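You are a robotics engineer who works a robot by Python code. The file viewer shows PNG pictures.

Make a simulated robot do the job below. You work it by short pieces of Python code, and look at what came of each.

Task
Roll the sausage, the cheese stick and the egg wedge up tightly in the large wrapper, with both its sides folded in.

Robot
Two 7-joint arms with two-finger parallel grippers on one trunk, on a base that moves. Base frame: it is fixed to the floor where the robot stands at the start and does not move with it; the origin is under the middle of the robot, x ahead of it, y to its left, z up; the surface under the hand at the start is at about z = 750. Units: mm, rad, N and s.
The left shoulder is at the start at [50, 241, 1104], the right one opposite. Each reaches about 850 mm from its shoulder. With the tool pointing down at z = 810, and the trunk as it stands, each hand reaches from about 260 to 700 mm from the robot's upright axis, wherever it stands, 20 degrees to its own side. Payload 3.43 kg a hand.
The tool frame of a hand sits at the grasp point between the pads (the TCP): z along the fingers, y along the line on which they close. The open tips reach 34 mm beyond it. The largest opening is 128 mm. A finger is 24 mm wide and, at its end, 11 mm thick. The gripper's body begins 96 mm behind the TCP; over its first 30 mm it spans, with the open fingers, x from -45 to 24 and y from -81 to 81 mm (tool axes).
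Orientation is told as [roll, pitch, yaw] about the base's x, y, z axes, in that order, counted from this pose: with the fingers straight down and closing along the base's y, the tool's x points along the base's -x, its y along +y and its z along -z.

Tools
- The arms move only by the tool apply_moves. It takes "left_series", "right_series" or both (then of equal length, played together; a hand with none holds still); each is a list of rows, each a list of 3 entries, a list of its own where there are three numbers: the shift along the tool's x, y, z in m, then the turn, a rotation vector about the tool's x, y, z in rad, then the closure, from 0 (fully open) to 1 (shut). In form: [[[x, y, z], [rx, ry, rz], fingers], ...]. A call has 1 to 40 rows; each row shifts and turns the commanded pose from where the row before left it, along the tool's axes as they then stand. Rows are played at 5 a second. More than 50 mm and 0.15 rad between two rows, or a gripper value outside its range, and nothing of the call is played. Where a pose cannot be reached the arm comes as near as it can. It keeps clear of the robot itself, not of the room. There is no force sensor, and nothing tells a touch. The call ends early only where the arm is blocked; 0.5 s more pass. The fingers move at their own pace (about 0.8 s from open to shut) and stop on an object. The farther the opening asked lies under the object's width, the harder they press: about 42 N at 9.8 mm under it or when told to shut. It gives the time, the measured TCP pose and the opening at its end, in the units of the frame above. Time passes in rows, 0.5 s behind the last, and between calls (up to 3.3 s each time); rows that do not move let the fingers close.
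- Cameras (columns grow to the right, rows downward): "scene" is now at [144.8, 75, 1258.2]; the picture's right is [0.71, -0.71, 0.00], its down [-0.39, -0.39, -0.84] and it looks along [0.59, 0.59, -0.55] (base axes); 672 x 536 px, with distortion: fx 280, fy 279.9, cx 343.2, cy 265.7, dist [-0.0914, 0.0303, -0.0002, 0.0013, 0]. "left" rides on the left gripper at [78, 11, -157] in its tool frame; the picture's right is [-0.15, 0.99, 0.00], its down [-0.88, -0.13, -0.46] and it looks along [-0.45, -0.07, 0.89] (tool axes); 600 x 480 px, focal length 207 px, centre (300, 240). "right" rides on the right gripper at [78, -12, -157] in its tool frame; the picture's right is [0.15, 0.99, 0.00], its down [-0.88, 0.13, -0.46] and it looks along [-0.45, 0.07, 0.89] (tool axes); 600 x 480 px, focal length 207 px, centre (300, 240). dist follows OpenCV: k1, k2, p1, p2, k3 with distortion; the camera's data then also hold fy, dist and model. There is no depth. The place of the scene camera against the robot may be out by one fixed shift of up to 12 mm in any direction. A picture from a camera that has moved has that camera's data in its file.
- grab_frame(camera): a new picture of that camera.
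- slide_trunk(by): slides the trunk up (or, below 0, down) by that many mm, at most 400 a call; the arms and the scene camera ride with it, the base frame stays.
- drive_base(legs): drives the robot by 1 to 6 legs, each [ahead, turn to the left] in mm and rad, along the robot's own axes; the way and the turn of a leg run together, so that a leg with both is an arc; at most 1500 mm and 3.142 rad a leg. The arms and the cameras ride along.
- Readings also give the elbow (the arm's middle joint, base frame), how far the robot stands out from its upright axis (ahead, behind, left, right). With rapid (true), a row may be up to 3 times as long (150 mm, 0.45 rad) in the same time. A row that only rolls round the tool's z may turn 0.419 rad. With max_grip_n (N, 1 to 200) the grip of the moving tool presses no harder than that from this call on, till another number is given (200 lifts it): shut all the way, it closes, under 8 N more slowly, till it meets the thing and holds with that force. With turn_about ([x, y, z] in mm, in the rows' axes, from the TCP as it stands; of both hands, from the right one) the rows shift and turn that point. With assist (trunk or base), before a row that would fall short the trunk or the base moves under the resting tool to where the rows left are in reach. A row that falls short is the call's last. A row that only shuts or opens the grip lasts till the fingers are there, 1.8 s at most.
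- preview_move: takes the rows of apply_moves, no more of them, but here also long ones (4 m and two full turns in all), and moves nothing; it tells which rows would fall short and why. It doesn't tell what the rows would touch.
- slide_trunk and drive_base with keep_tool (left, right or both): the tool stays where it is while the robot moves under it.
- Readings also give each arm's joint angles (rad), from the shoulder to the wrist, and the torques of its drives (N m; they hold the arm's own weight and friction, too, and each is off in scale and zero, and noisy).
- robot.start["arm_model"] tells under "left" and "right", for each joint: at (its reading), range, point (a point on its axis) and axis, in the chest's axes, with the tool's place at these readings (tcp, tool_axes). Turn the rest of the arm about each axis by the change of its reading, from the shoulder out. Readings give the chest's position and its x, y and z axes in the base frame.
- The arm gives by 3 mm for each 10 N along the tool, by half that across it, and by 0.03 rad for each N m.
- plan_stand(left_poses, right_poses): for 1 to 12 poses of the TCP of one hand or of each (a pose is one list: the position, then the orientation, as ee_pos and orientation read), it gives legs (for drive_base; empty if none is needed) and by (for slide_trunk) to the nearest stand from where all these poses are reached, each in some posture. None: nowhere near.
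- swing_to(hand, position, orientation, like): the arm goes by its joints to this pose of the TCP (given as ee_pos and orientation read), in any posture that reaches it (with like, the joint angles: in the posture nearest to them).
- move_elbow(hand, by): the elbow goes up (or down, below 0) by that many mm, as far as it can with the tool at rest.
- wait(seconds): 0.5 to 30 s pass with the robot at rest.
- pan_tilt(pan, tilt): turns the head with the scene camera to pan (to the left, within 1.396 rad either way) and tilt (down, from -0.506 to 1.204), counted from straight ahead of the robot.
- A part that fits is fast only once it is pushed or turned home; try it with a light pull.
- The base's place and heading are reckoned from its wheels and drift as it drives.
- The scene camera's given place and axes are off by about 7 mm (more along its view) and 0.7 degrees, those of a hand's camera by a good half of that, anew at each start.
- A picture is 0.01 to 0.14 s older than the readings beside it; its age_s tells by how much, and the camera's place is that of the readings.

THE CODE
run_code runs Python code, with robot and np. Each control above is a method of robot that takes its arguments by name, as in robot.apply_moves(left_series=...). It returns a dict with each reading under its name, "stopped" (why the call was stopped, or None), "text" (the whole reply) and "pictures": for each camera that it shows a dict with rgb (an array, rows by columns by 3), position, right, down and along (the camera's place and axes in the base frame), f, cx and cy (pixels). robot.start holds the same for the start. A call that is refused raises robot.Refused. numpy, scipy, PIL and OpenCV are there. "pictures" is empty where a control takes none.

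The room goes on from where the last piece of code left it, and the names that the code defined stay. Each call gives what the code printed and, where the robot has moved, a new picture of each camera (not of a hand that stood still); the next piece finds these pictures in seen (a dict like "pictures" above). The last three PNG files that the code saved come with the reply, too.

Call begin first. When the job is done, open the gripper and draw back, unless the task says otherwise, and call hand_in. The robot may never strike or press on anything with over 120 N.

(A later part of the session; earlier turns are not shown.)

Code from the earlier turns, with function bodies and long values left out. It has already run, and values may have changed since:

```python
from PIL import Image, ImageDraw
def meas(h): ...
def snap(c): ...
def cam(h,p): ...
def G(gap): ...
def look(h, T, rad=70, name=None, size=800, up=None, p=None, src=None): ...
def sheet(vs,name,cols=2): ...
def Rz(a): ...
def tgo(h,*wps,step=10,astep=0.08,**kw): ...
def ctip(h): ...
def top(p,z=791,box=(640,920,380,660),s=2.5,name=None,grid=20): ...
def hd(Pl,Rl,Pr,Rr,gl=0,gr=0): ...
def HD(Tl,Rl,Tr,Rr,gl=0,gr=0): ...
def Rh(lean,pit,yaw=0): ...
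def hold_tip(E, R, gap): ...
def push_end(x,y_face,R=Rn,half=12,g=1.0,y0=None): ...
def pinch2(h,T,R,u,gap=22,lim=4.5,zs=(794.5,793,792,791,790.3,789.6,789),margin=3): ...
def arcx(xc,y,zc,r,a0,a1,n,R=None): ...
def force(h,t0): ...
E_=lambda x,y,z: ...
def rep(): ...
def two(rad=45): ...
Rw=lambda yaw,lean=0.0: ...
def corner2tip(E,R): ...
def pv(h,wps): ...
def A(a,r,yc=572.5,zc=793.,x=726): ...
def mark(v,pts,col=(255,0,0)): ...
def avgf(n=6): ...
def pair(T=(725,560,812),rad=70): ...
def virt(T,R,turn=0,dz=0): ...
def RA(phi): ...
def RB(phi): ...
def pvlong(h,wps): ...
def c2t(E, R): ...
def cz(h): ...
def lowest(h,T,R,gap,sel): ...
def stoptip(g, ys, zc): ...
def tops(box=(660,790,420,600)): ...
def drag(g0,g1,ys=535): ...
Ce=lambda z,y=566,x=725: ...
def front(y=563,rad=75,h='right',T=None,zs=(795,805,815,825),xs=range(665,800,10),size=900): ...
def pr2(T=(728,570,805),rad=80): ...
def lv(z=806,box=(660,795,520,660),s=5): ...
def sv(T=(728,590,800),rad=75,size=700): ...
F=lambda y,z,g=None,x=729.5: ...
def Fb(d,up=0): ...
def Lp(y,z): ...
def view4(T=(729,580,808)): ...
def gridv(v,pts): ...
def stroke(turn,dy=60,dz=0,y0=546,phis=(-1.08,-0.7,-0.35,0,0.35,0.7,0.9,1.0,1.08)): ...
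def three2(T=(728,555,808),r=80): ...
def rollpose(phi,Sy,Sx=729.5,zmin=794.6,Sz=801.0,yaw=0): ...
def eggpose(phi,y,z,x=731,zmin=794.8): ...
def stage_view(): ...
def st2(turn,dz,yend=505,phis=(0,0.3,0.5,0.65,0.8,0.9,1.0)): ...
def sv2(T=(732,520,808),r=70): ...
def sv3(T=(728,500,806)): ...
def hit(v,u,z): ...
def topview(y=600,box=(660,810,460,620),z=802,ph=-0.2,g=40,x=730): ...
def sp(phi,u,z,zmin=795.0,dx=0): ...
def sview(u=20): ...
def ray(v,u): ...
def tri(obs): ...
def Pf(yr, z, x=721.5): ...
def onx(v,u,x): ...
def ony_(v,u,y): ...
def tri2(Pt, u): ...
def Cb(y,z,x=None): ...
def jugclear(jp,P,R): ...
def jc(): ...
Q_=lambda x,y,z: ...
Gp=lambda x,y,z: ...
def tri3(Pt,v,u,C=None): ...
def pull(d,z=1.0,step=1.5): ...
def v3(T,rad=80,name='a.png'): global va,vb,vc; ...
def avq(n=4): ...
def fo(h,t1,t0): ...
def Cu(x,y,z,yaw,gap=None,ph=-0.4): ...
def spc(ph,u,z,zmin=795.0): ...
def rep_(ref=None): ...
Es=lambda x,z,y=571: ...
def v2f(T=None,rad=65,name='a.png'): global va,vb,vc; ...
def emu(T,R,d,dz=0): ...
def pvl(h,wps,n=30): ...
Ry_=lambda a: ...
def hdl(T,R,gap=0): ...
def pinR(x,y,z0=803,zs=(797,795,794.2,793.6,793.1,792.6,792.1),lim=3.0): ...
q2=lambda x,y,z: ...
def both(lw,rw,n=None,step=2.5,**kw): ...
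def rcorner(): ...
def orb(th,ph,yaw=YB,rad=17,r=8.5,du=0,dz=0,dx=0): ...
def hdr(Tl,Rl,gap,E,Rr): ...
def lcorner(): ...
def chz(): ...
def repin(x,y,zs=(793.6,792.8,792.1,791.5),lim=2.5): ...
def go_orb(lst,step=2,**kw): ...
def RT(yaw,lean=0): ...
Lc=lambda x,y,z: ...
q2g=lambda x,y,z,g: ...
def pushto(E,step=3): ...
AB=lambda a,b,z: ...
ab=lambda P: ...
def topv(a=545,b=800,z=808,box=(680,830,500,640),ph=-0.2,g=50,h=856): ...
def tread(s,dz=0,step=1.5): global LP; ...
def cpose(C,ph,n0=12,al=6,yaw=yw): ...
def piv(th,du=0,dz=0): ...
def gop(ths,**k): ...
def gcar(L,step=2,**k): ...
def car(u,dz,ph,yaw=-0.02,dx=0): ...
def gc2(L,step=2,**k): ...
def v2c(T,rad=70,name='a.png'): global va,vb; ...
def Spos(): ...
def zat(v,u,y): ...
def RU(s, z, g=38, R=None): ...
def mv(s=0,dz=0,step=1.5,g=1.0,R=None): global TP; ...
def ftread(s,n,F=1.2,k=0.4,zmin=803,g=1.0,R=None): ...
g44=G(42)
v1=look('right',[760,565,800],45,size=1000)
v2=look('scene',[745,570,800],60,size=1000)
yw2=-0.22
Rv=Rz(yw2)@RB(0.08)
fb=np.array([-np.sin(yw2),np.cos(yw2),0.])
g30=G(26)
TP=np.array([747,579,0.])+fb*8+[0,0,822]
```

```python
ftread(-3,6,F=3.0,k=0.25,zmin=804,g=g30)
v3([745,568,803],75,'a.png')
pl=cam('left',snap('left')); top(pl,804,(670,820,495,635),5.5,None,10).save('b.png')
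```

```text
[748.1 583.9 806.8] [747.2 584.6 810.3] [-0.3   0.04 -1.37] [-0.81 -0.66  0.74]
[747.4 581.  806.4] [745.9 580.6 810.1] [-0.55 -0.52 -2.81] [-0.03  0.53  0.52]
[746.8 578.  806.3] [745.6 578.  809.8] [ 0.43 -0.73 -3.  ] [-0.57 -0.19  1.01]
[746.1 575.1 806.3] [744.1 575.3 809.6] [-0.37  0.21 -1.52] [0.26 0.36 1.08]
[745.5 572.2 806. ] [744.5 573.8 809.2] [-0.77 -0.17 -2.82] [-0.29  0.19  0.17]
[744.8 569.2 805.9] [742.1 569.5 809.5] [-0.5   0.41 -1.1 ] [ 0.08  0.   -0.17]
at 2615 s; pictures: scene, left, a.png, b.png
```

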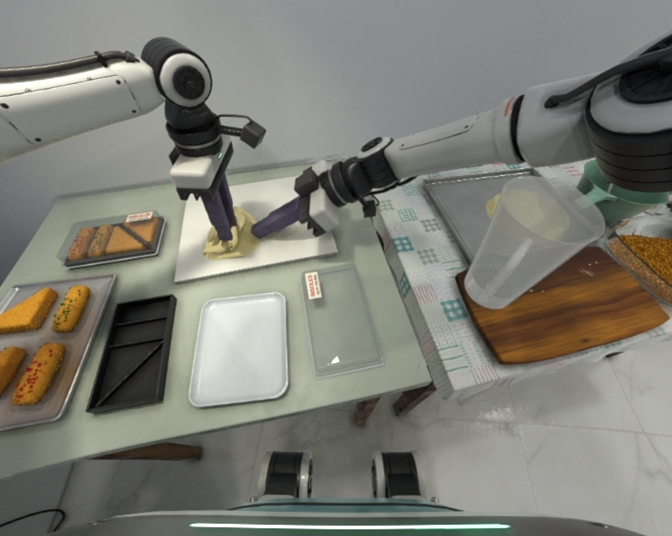

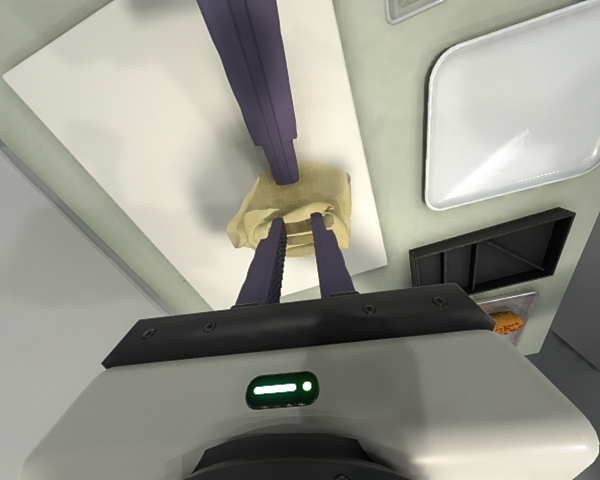

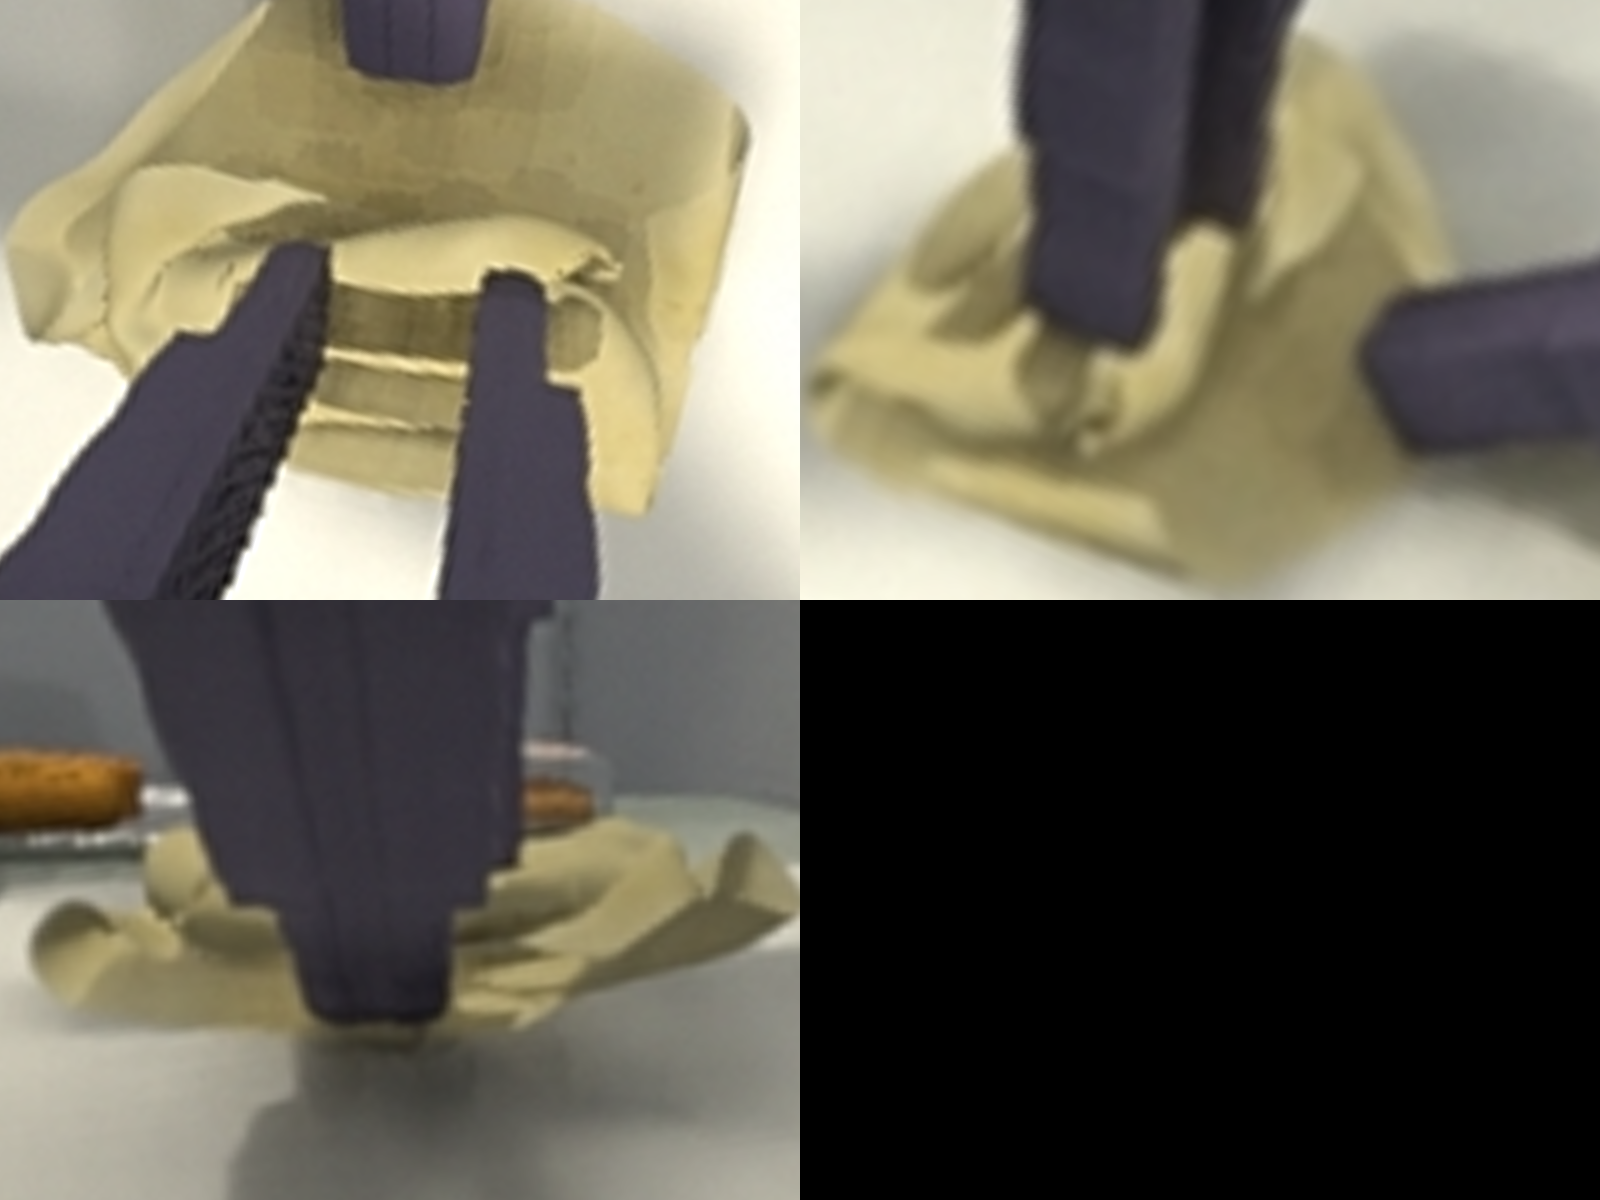

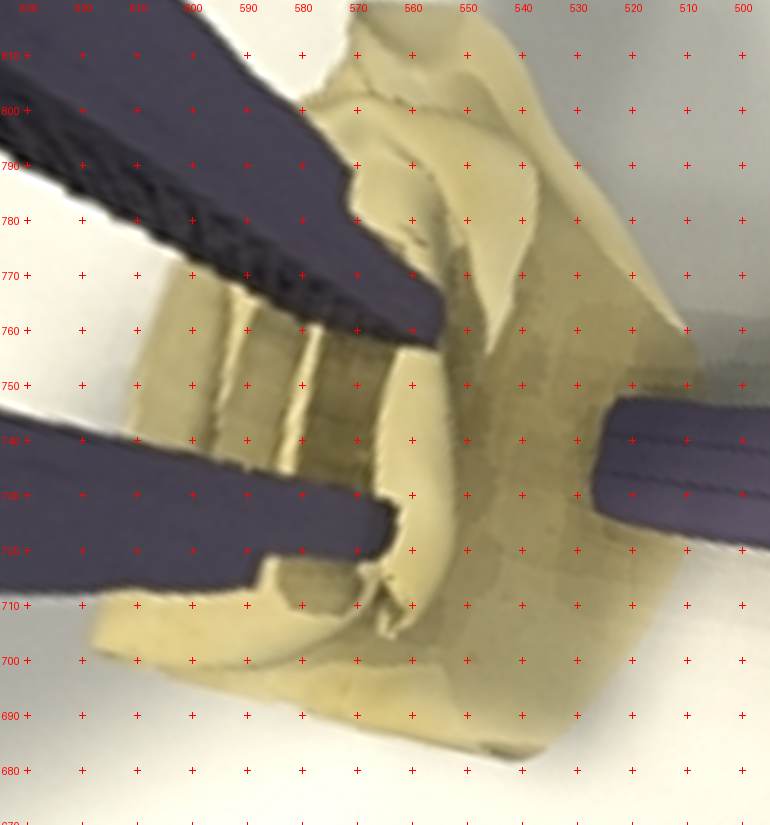

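```python
mv(0,-0.5,g=g30)
ftread(-3,4,F=3.0,k=0.25,zmin=803,g=g30)
v3([745,562,803],75,'a.png')
pl=cam('left',snap('left')); top(pl,804,(670,820,495,635),5.5,None,10).save('b.png')
```

```text
[744.8 569.2 805.4] [742.6 569.4 809.2] [ 0.54 -0.59 -2.75] [-0.31 -0.1   0.42]
[744.2 566.3 805.4] [743.  567.  809.7] [ 0.32 -0.83 -3.26] [-0.57 -0.26  0.79]
[743.5 563.4 805.5] [742.4 563.2 810.7] [-0.6  -0.38 -3.11] [-0.02  0.    0.77]
[742.9 560.5 805.5] [742.1 561.2 810.7] [-0.75 -0.37 -2.91] [ 1.03  1.04 -0.13]
[742.2 557.5 805.5] [741.5 558.5 810.8] [-0.61 -0.83 -2.87] [0.38 0.94 0.27]
at 2622 s; pictures: scene, left, a.png, b.png
```

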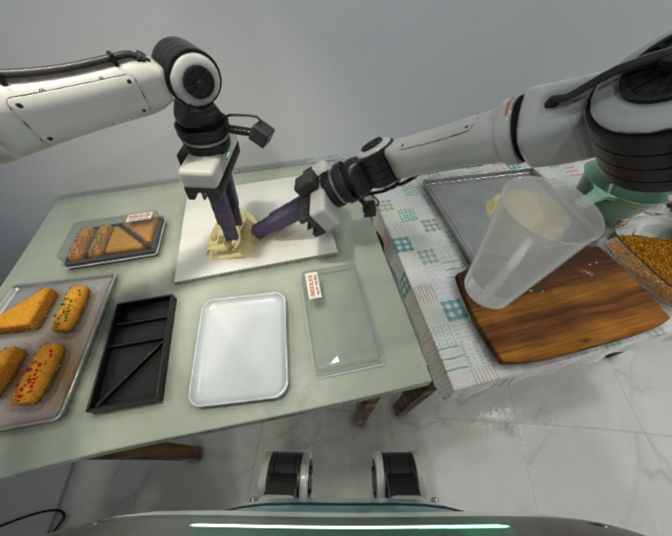

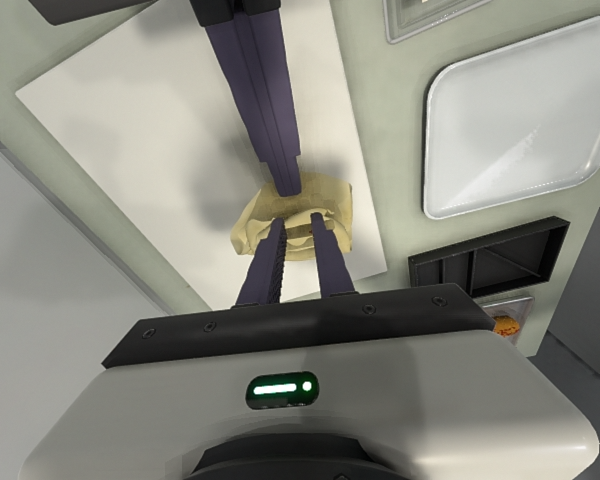

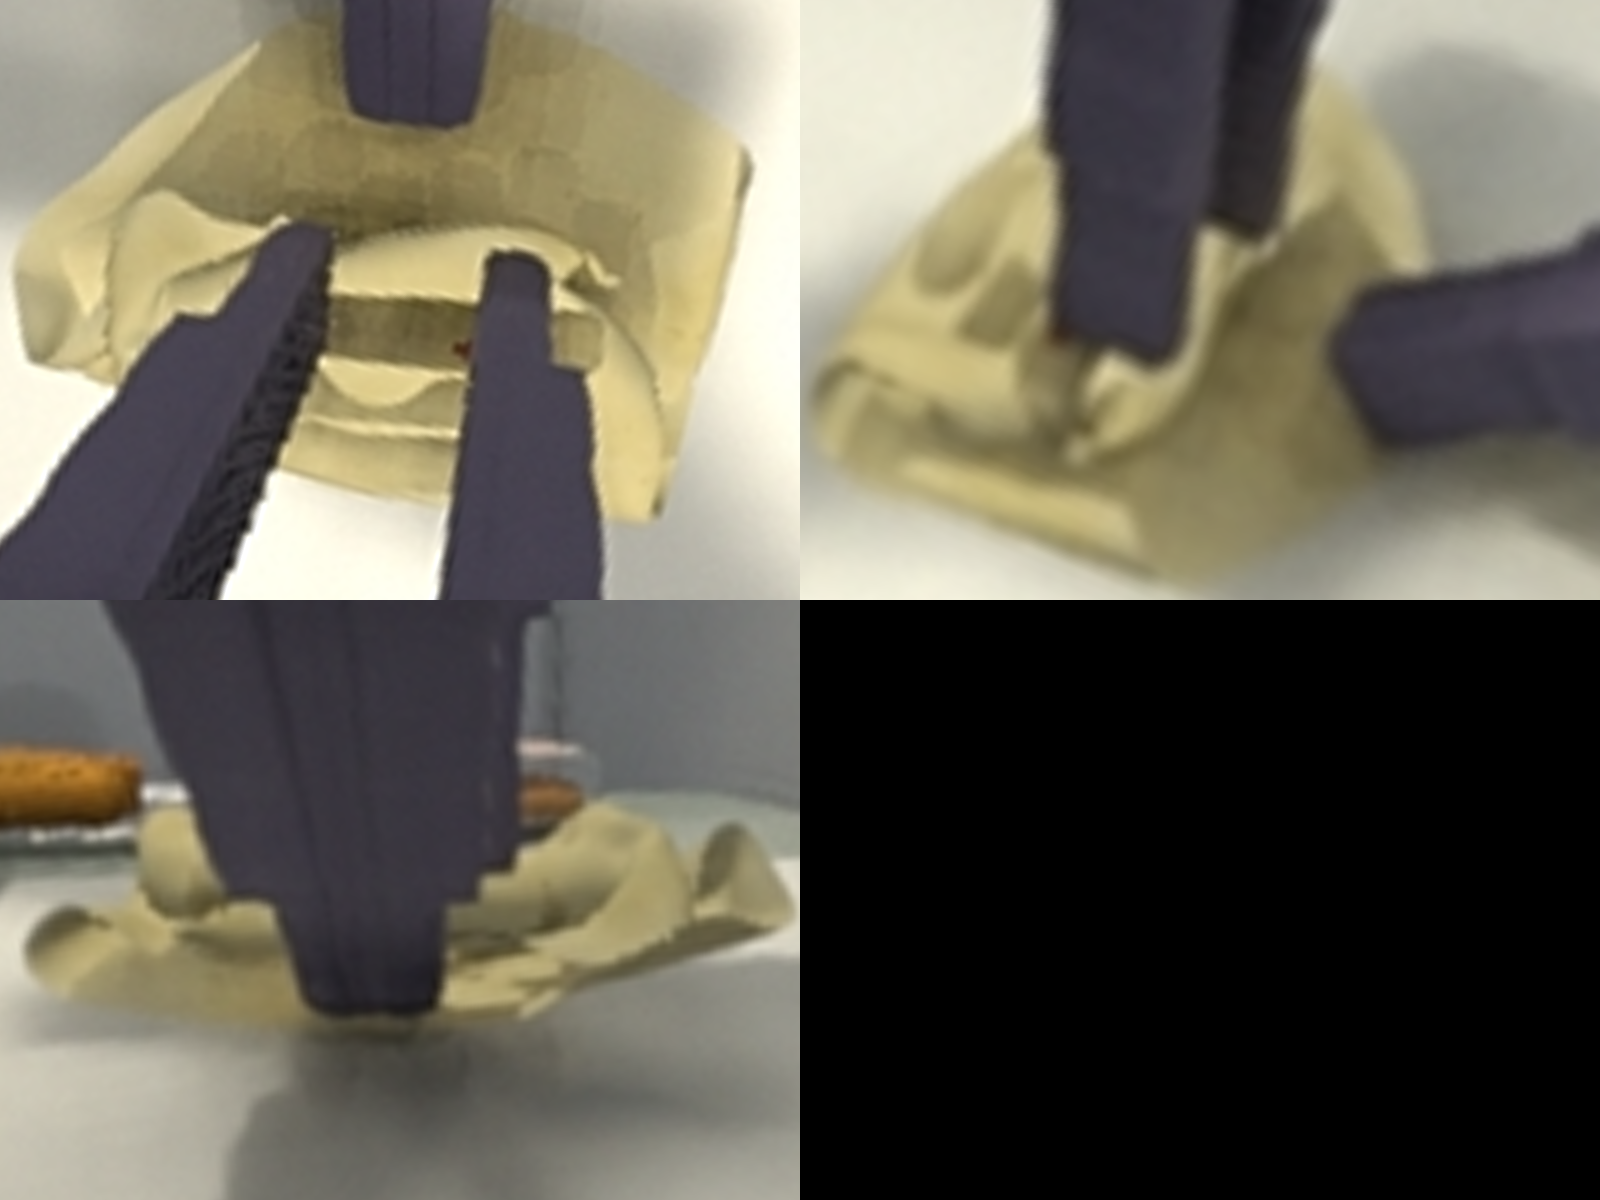

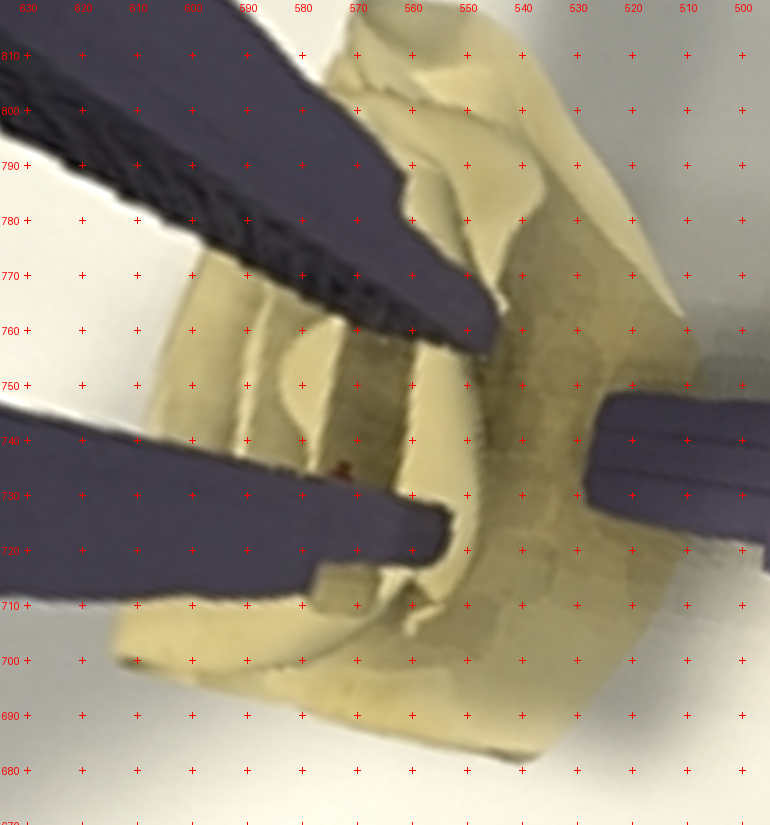

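```python
mv(0,8,step=2,g=g30)
mv(0,15,step=5,g=g30)
pl=topv(545,830,z=805,box=(670,820,495,635))
v3([745,570,803],70,'a.png')
```

```text
[742.2 557.5 813.5] [739.4 558.  816.8] [-0.22 -0.28  0.13] [-0.13  0.4   0.4 ]
[742.2 557.5 828.5] [740.9 556.4 832.8] [-0.1   0.38  0.39] [0.26 0.59 0.11]
[ 741.  596. 1068.]
at 2627 s; pictures: scene, left, b.png, a.png
```

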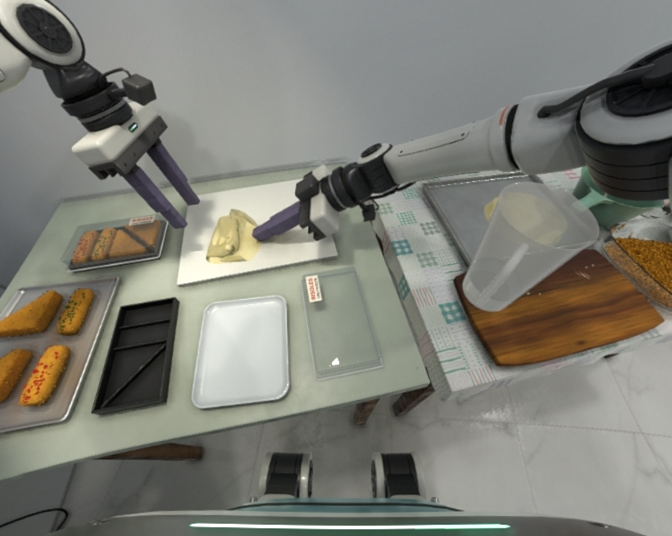

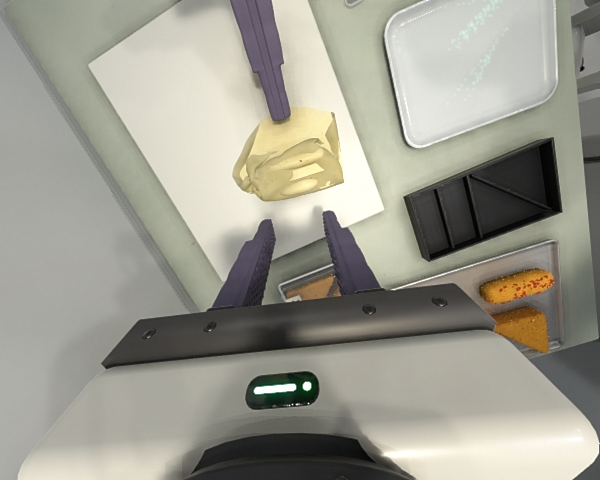

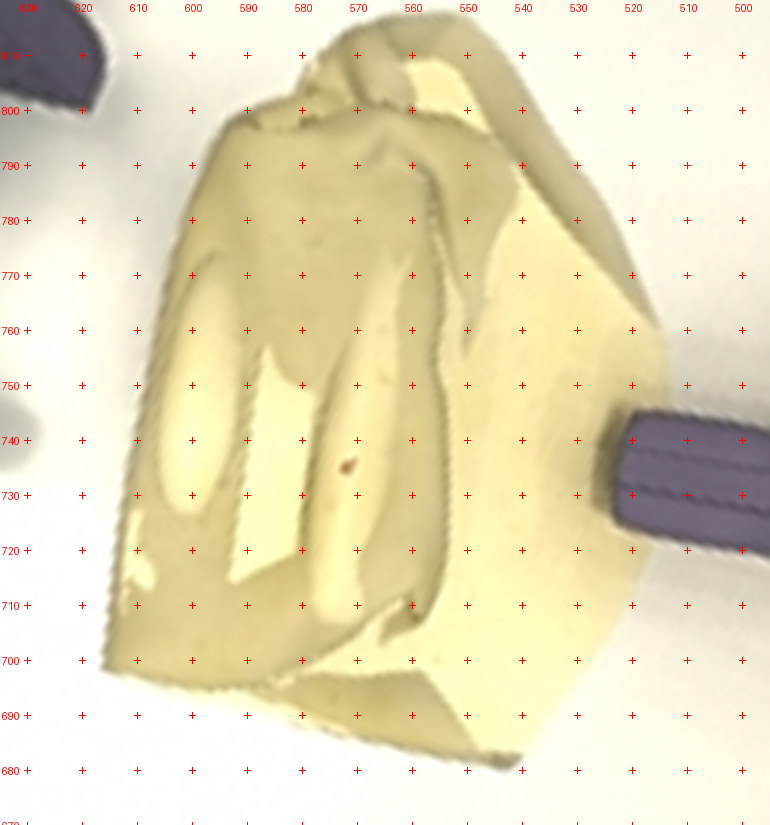

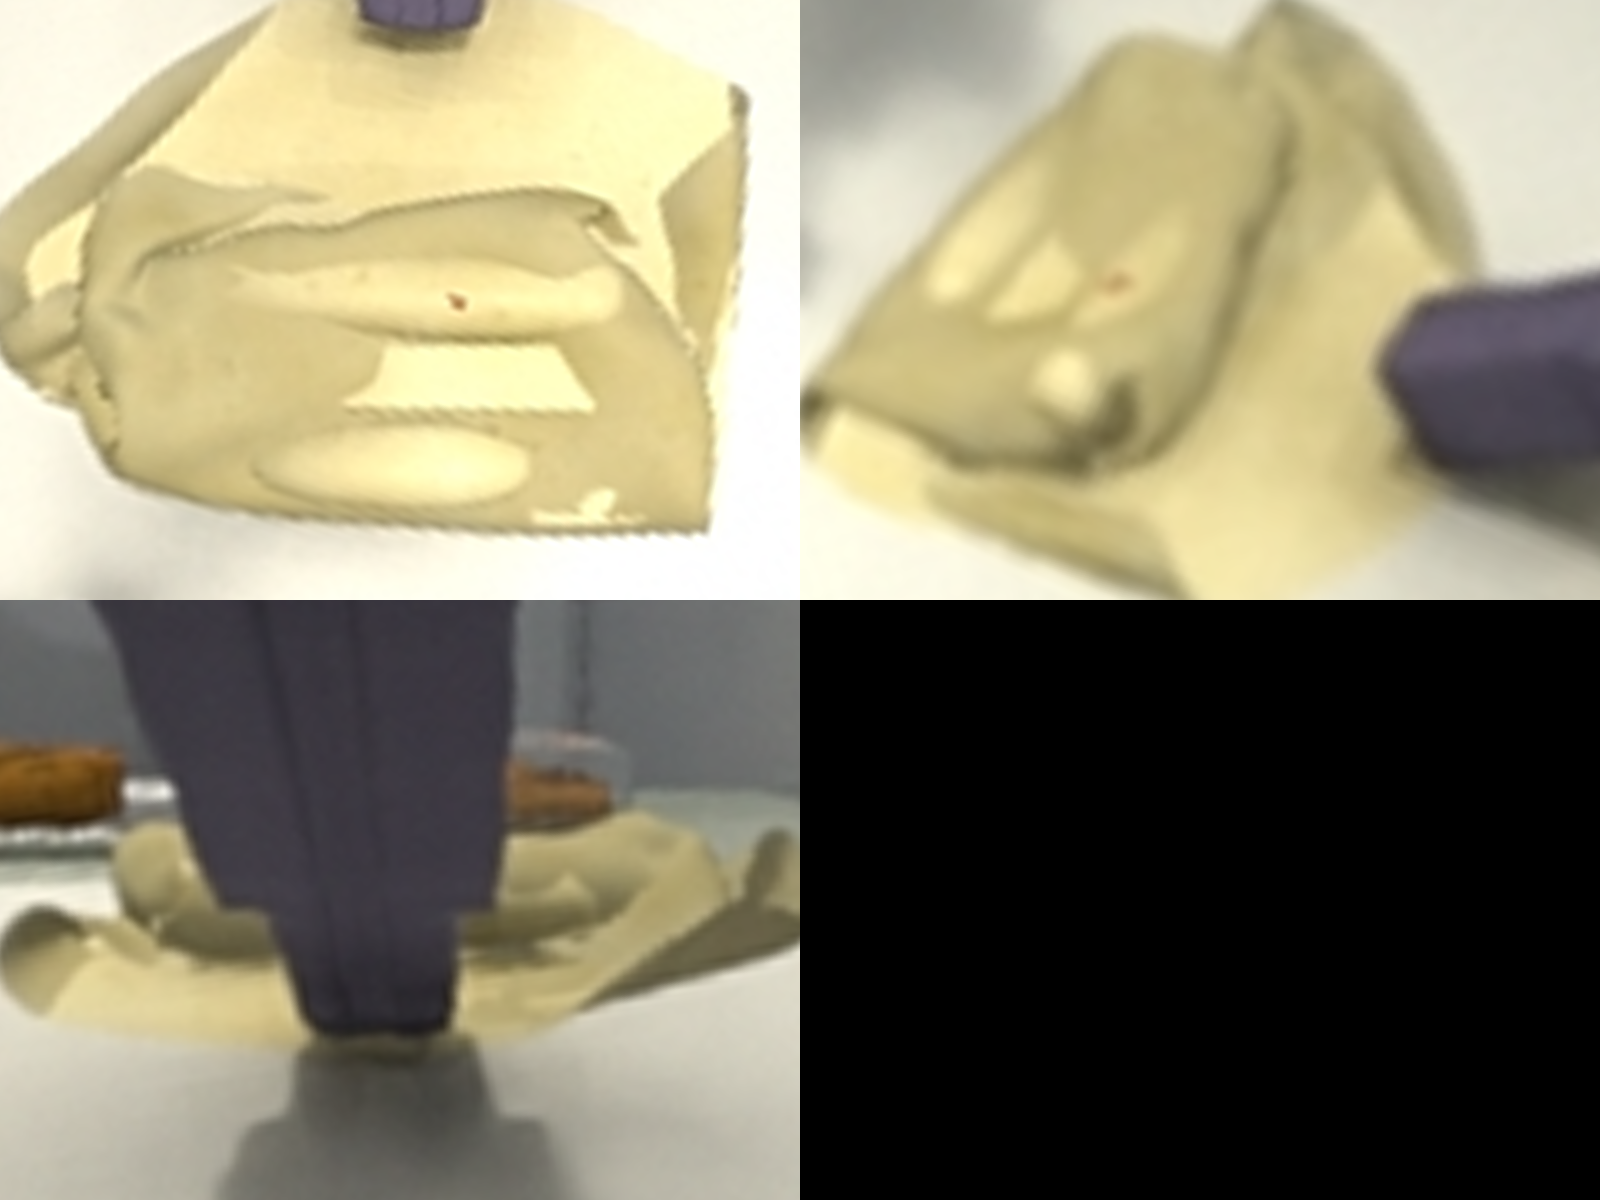

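```python
yw2=-0.17
Rv=Rz(yw2)@RB(0.08)
fb=np.array([-np.sin(yw2),np.cos(yw2),0.])
TP=np.array([743,569,0.])+fb*8+[0,0,822]
tgo('left',(TP+[0,0,15],Rv,g30),(TP,Rv,g30),step=8)
a0,b0=avq(3)
for i in range(10):
    f=mv(0,-5 if i<2 else -1.2,g=g30)
    if f[2]<-2.0: break
pl=cam('left',snap('left')); i1=top(pl,806,(690,800,520,630),7,None,10)
ftread(-3,5,F=3.0,k=0.25,zmin=803,g=g30)
pl=cam('left',snap('left')); i2=top(pl,806,(690,800,520,630),7,None,10)
Image.fromarray(np.hstack([np.array(i1),np.array(i2)])).save('b.png')
v3([742,560,803],70,'a.png')
```

```text
[744.4 576.9 817. ] [743.6 575.7 820.5] [-0.11 -0.38 -0.1 ] [-0.44 -0.45  0.41]
[744.4 576.9 812. ] [744.  576.8 815.9] [0.06 0.05 0.11] [ 0.05 -0.08 -0.4 ]
[744.4 576.9 810.8] [744.5 576.3 813.9] [0.04 0.16 0.36] [ 0.21 -0.29 -0.37]
[744.4 576.9 809.6] [743.5 576.6 812.5] [-0.01 -0.22 -0.16] [ 0.09 -0.12 -0.69]
[744.4 576.9 808.4] [743.2 576.6 812. ] [-0.09 -0.04 -0.46] [-0.22  0.24  0.53]
[744.4 576.9 807.2] [743.3 576.2 810.5] [-0.33 -0.48 -2.41] [-0.04  0.2  -0.46]
[743.8 573.9 807.2] [742.5 574.6 811.6] [ 0.29 -1.03 -2.56] [-0.   -0.24 -0.34]
[743.3 571.  807.1] [742.1 570.8 809.9] [-0.16 -0.22 -3.44] [-0.6   0.26 -0.14]
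[742.8 568.  807.2] [740.9 569.2 811.1] [-0.59 -0.09 -1.87] [ 0.03 -0.37 -0.11]
[742.3 565.1 806.9] [742.  565.5 810.8] [ 0.12 -1.27 -2.19] [ 0.71  0.25 -0.41]
[741.8 562.1 806.7] [740.4 563.7 810.9] [-0.33 -0.74 -3.03] [0.1  0.19 0.09]
at 2645 s; pictures: scene, left, b.png, a.png
```

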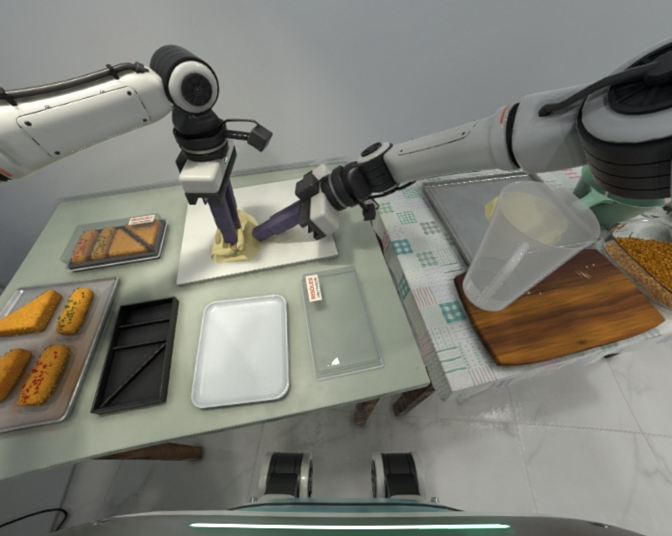

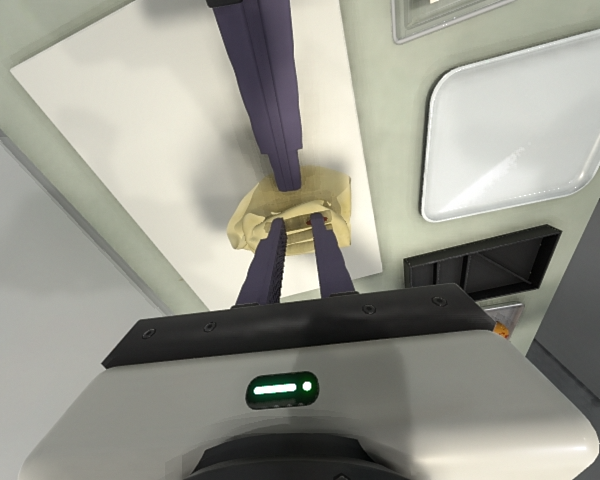

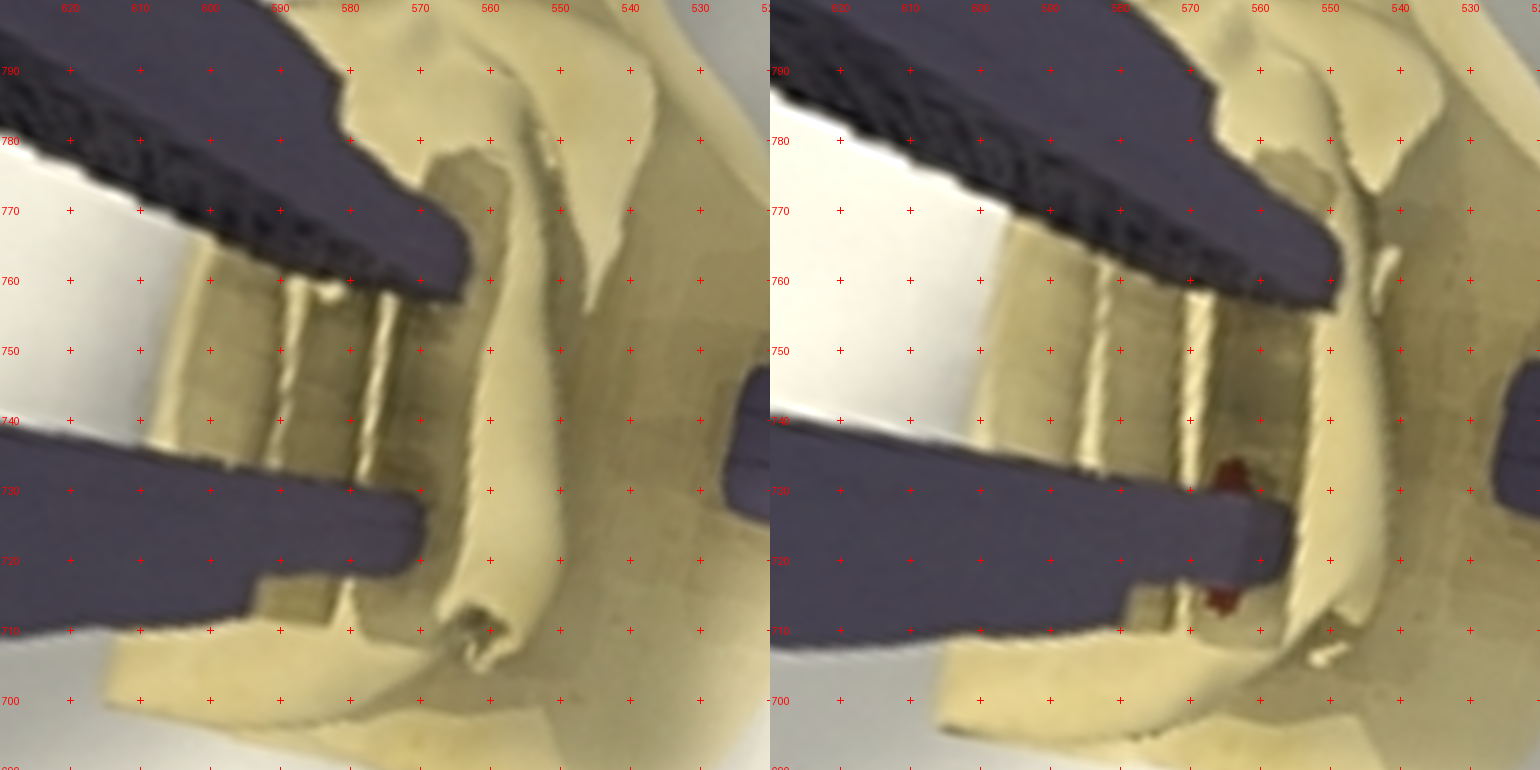

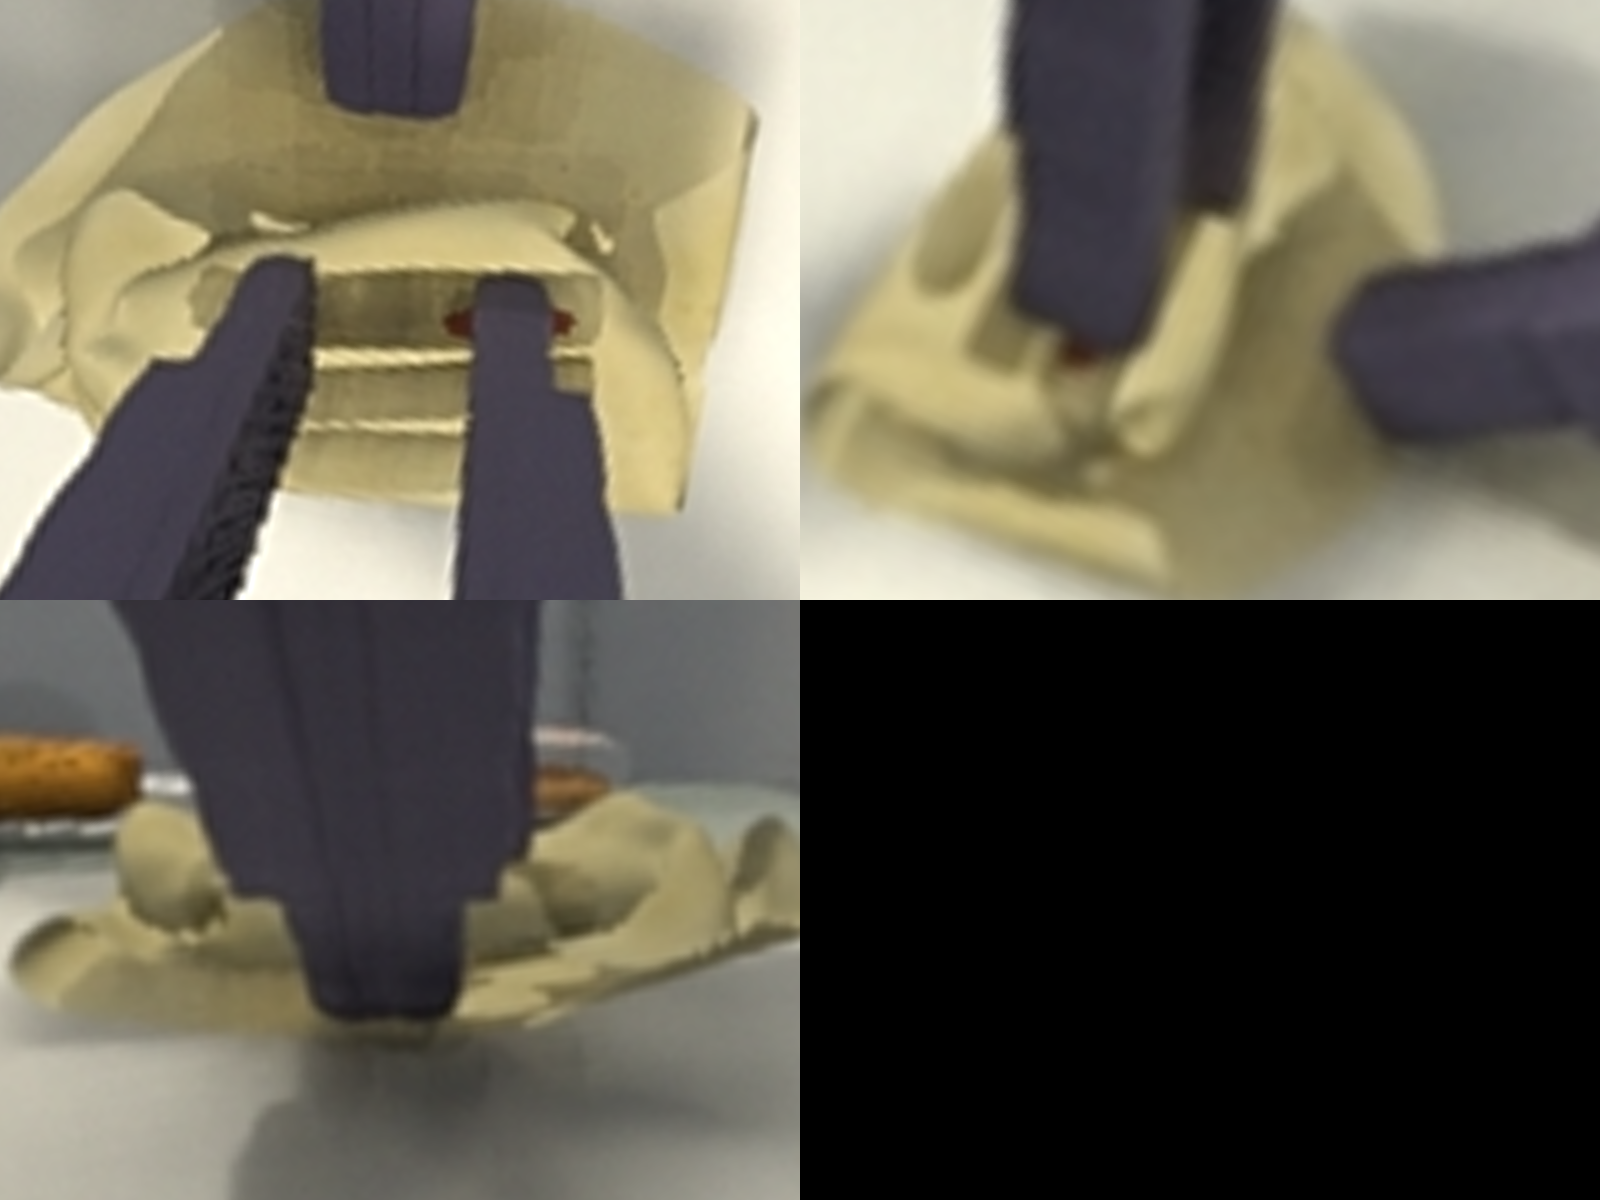

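```python
ftread(-3,5,F=3.0,k=0.25,zmin=803,g=g30)
pl=cam('left',snap('left')); i2=top(pl,806,(690,800,510,620),7,None,10); i2.save('b.png')
v3([742,555,803],70,'a.png')
print(hd(*meas('left'),*meas('right'),26,0))
```

```text
[741.3 559.1 806.7] [739.  558.6 812.4] [-0.2  -0.67 -2.13] [-0.68 -0.1   0.01]
[740.8 556.2 806.5] [740.5 557.1 809.7] [-0.42 -0.13 -1.51] [-0.1   0.35 -0.28]
[740.3 553.2 806.1] [739.3 553.8 810. ] [ 0.4  -0.44 -1.88] [0.13 0.07 0.05]
[739.8 550.3 805.8] [738.1 549.6 809.8] [-0.2  -0.14 -0.75] [ 0.61  0.43 -0.4 ]
[739.3 547.3 805.3] [738.7 547.3 809. ] [ 0.19 -1.59 -3.2 ] [ 0.57  0.38 -0.29]
9.00084361683904
at 2652 s; pictures: scene, left, b.png, a.png
```

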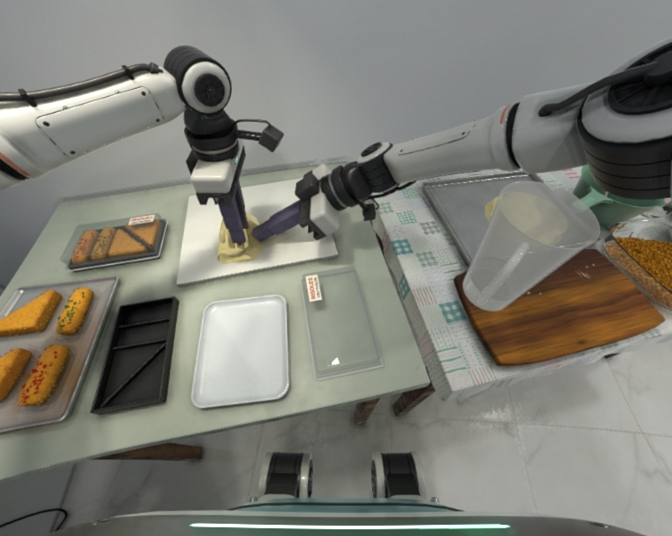

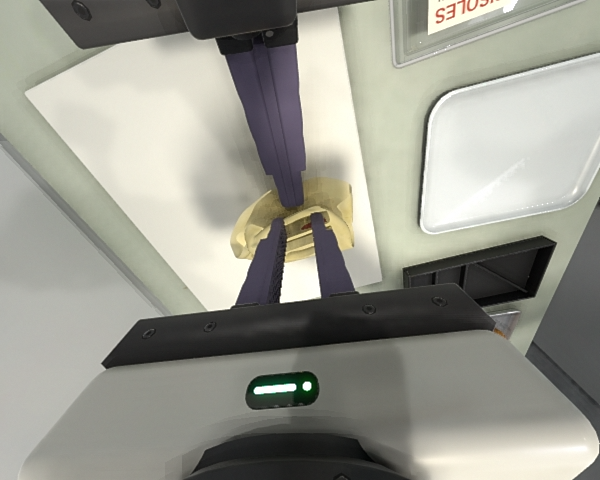

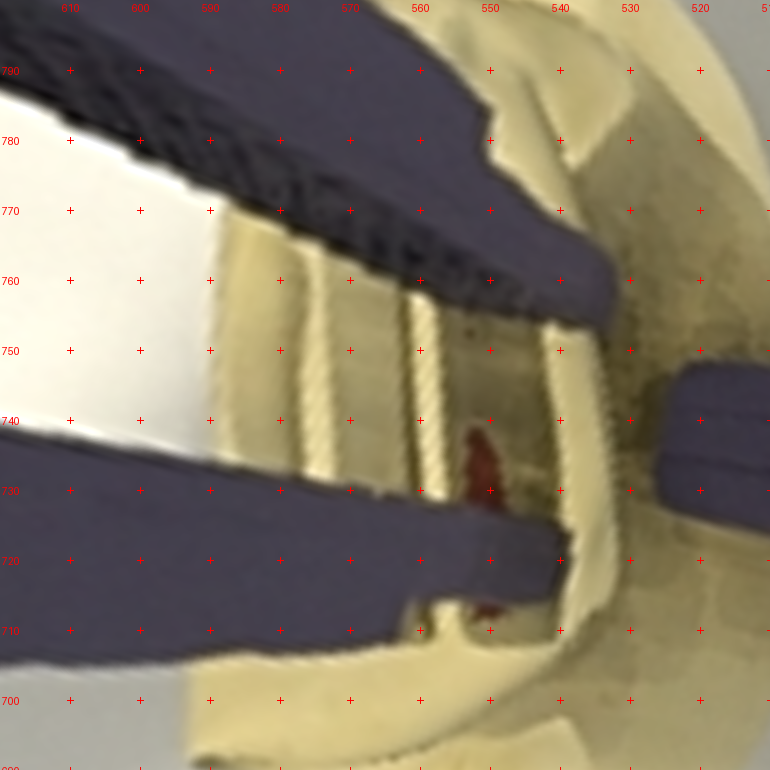

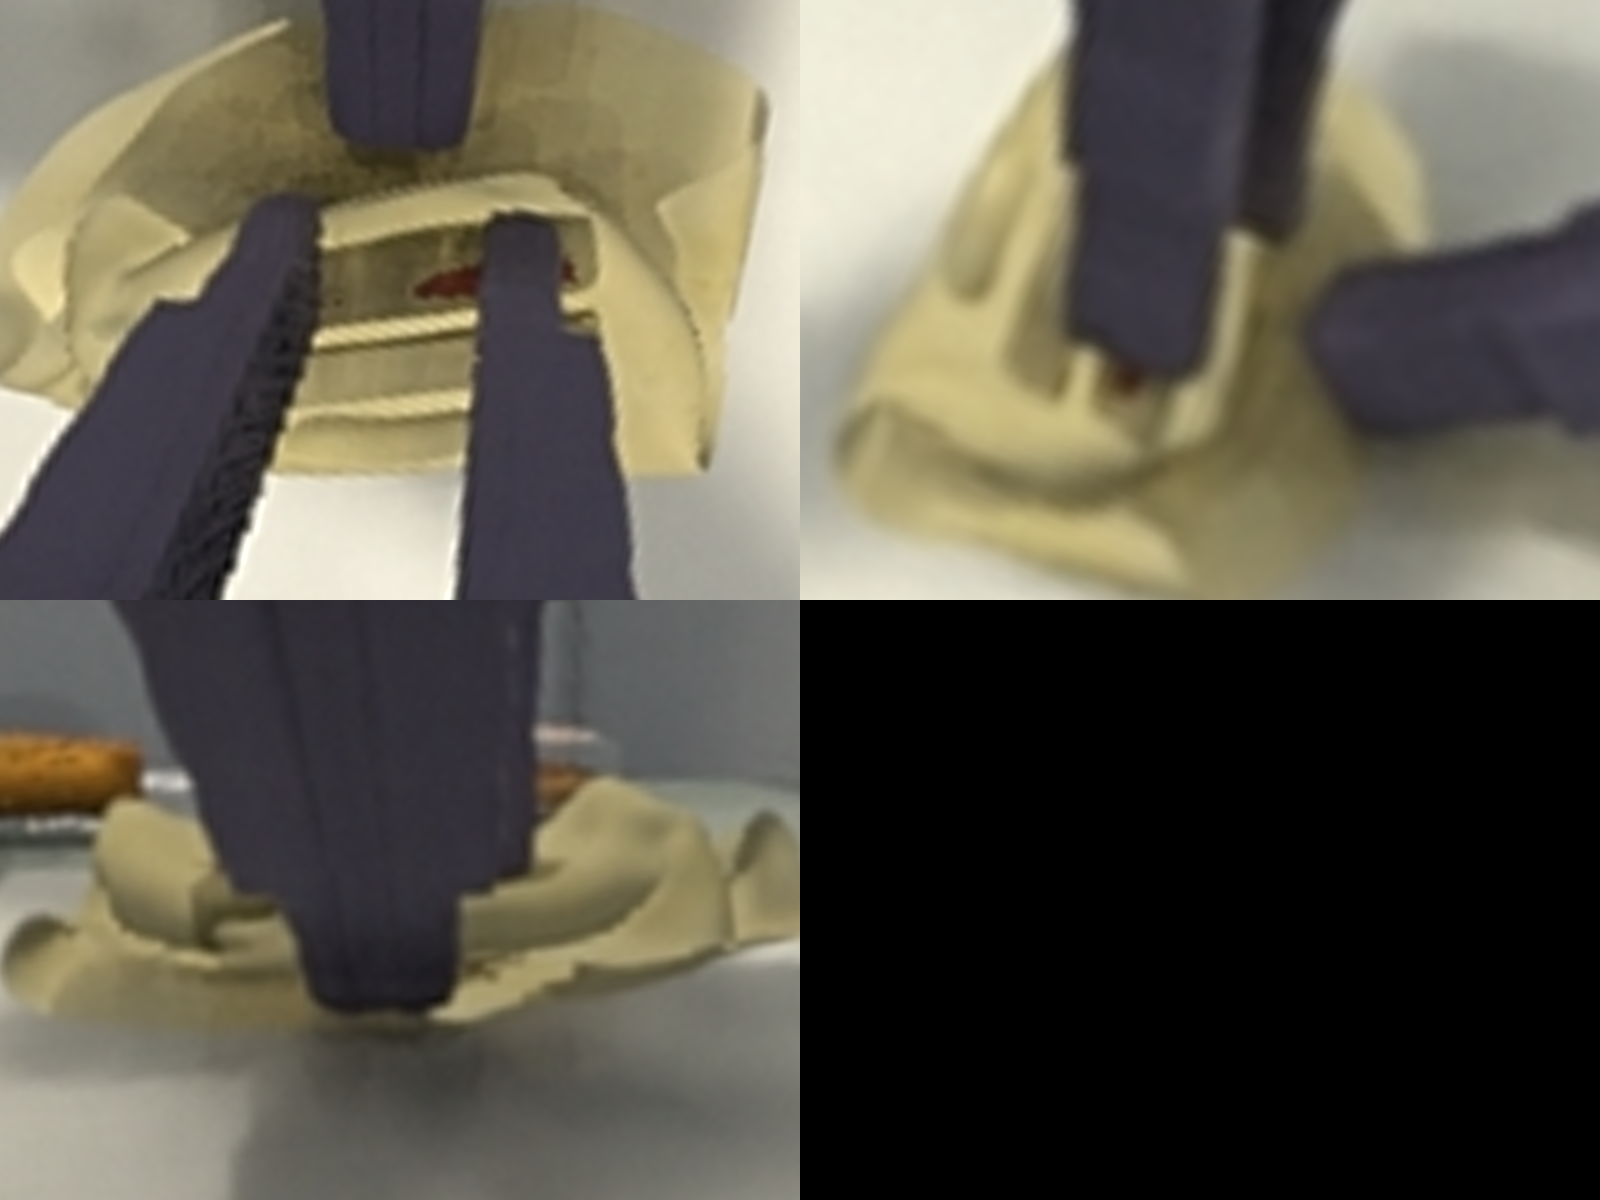

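```python
mv(0,8,step=2,g=g30)
mv(0,15,step=5,g=g30)
pl=topv(545,815,z=805,box=(670,820,480,620))
v3([742,555,803],70,'a.png')
```

```text
[739.3 547.3 813.3] [737.9 548.6 815.6] [-0.28 -0.14  0.93] [-0.22  0.28  0.34]
[739.3 547.3 828.3] [738.5 546.9 831.9] [ 0.12 -0.84 -0.21] [-0.13 -0.45  0.61]
[ 738.  583. 1067.]
at 2657 s; pictures: scene, left, b.png, a.png
```

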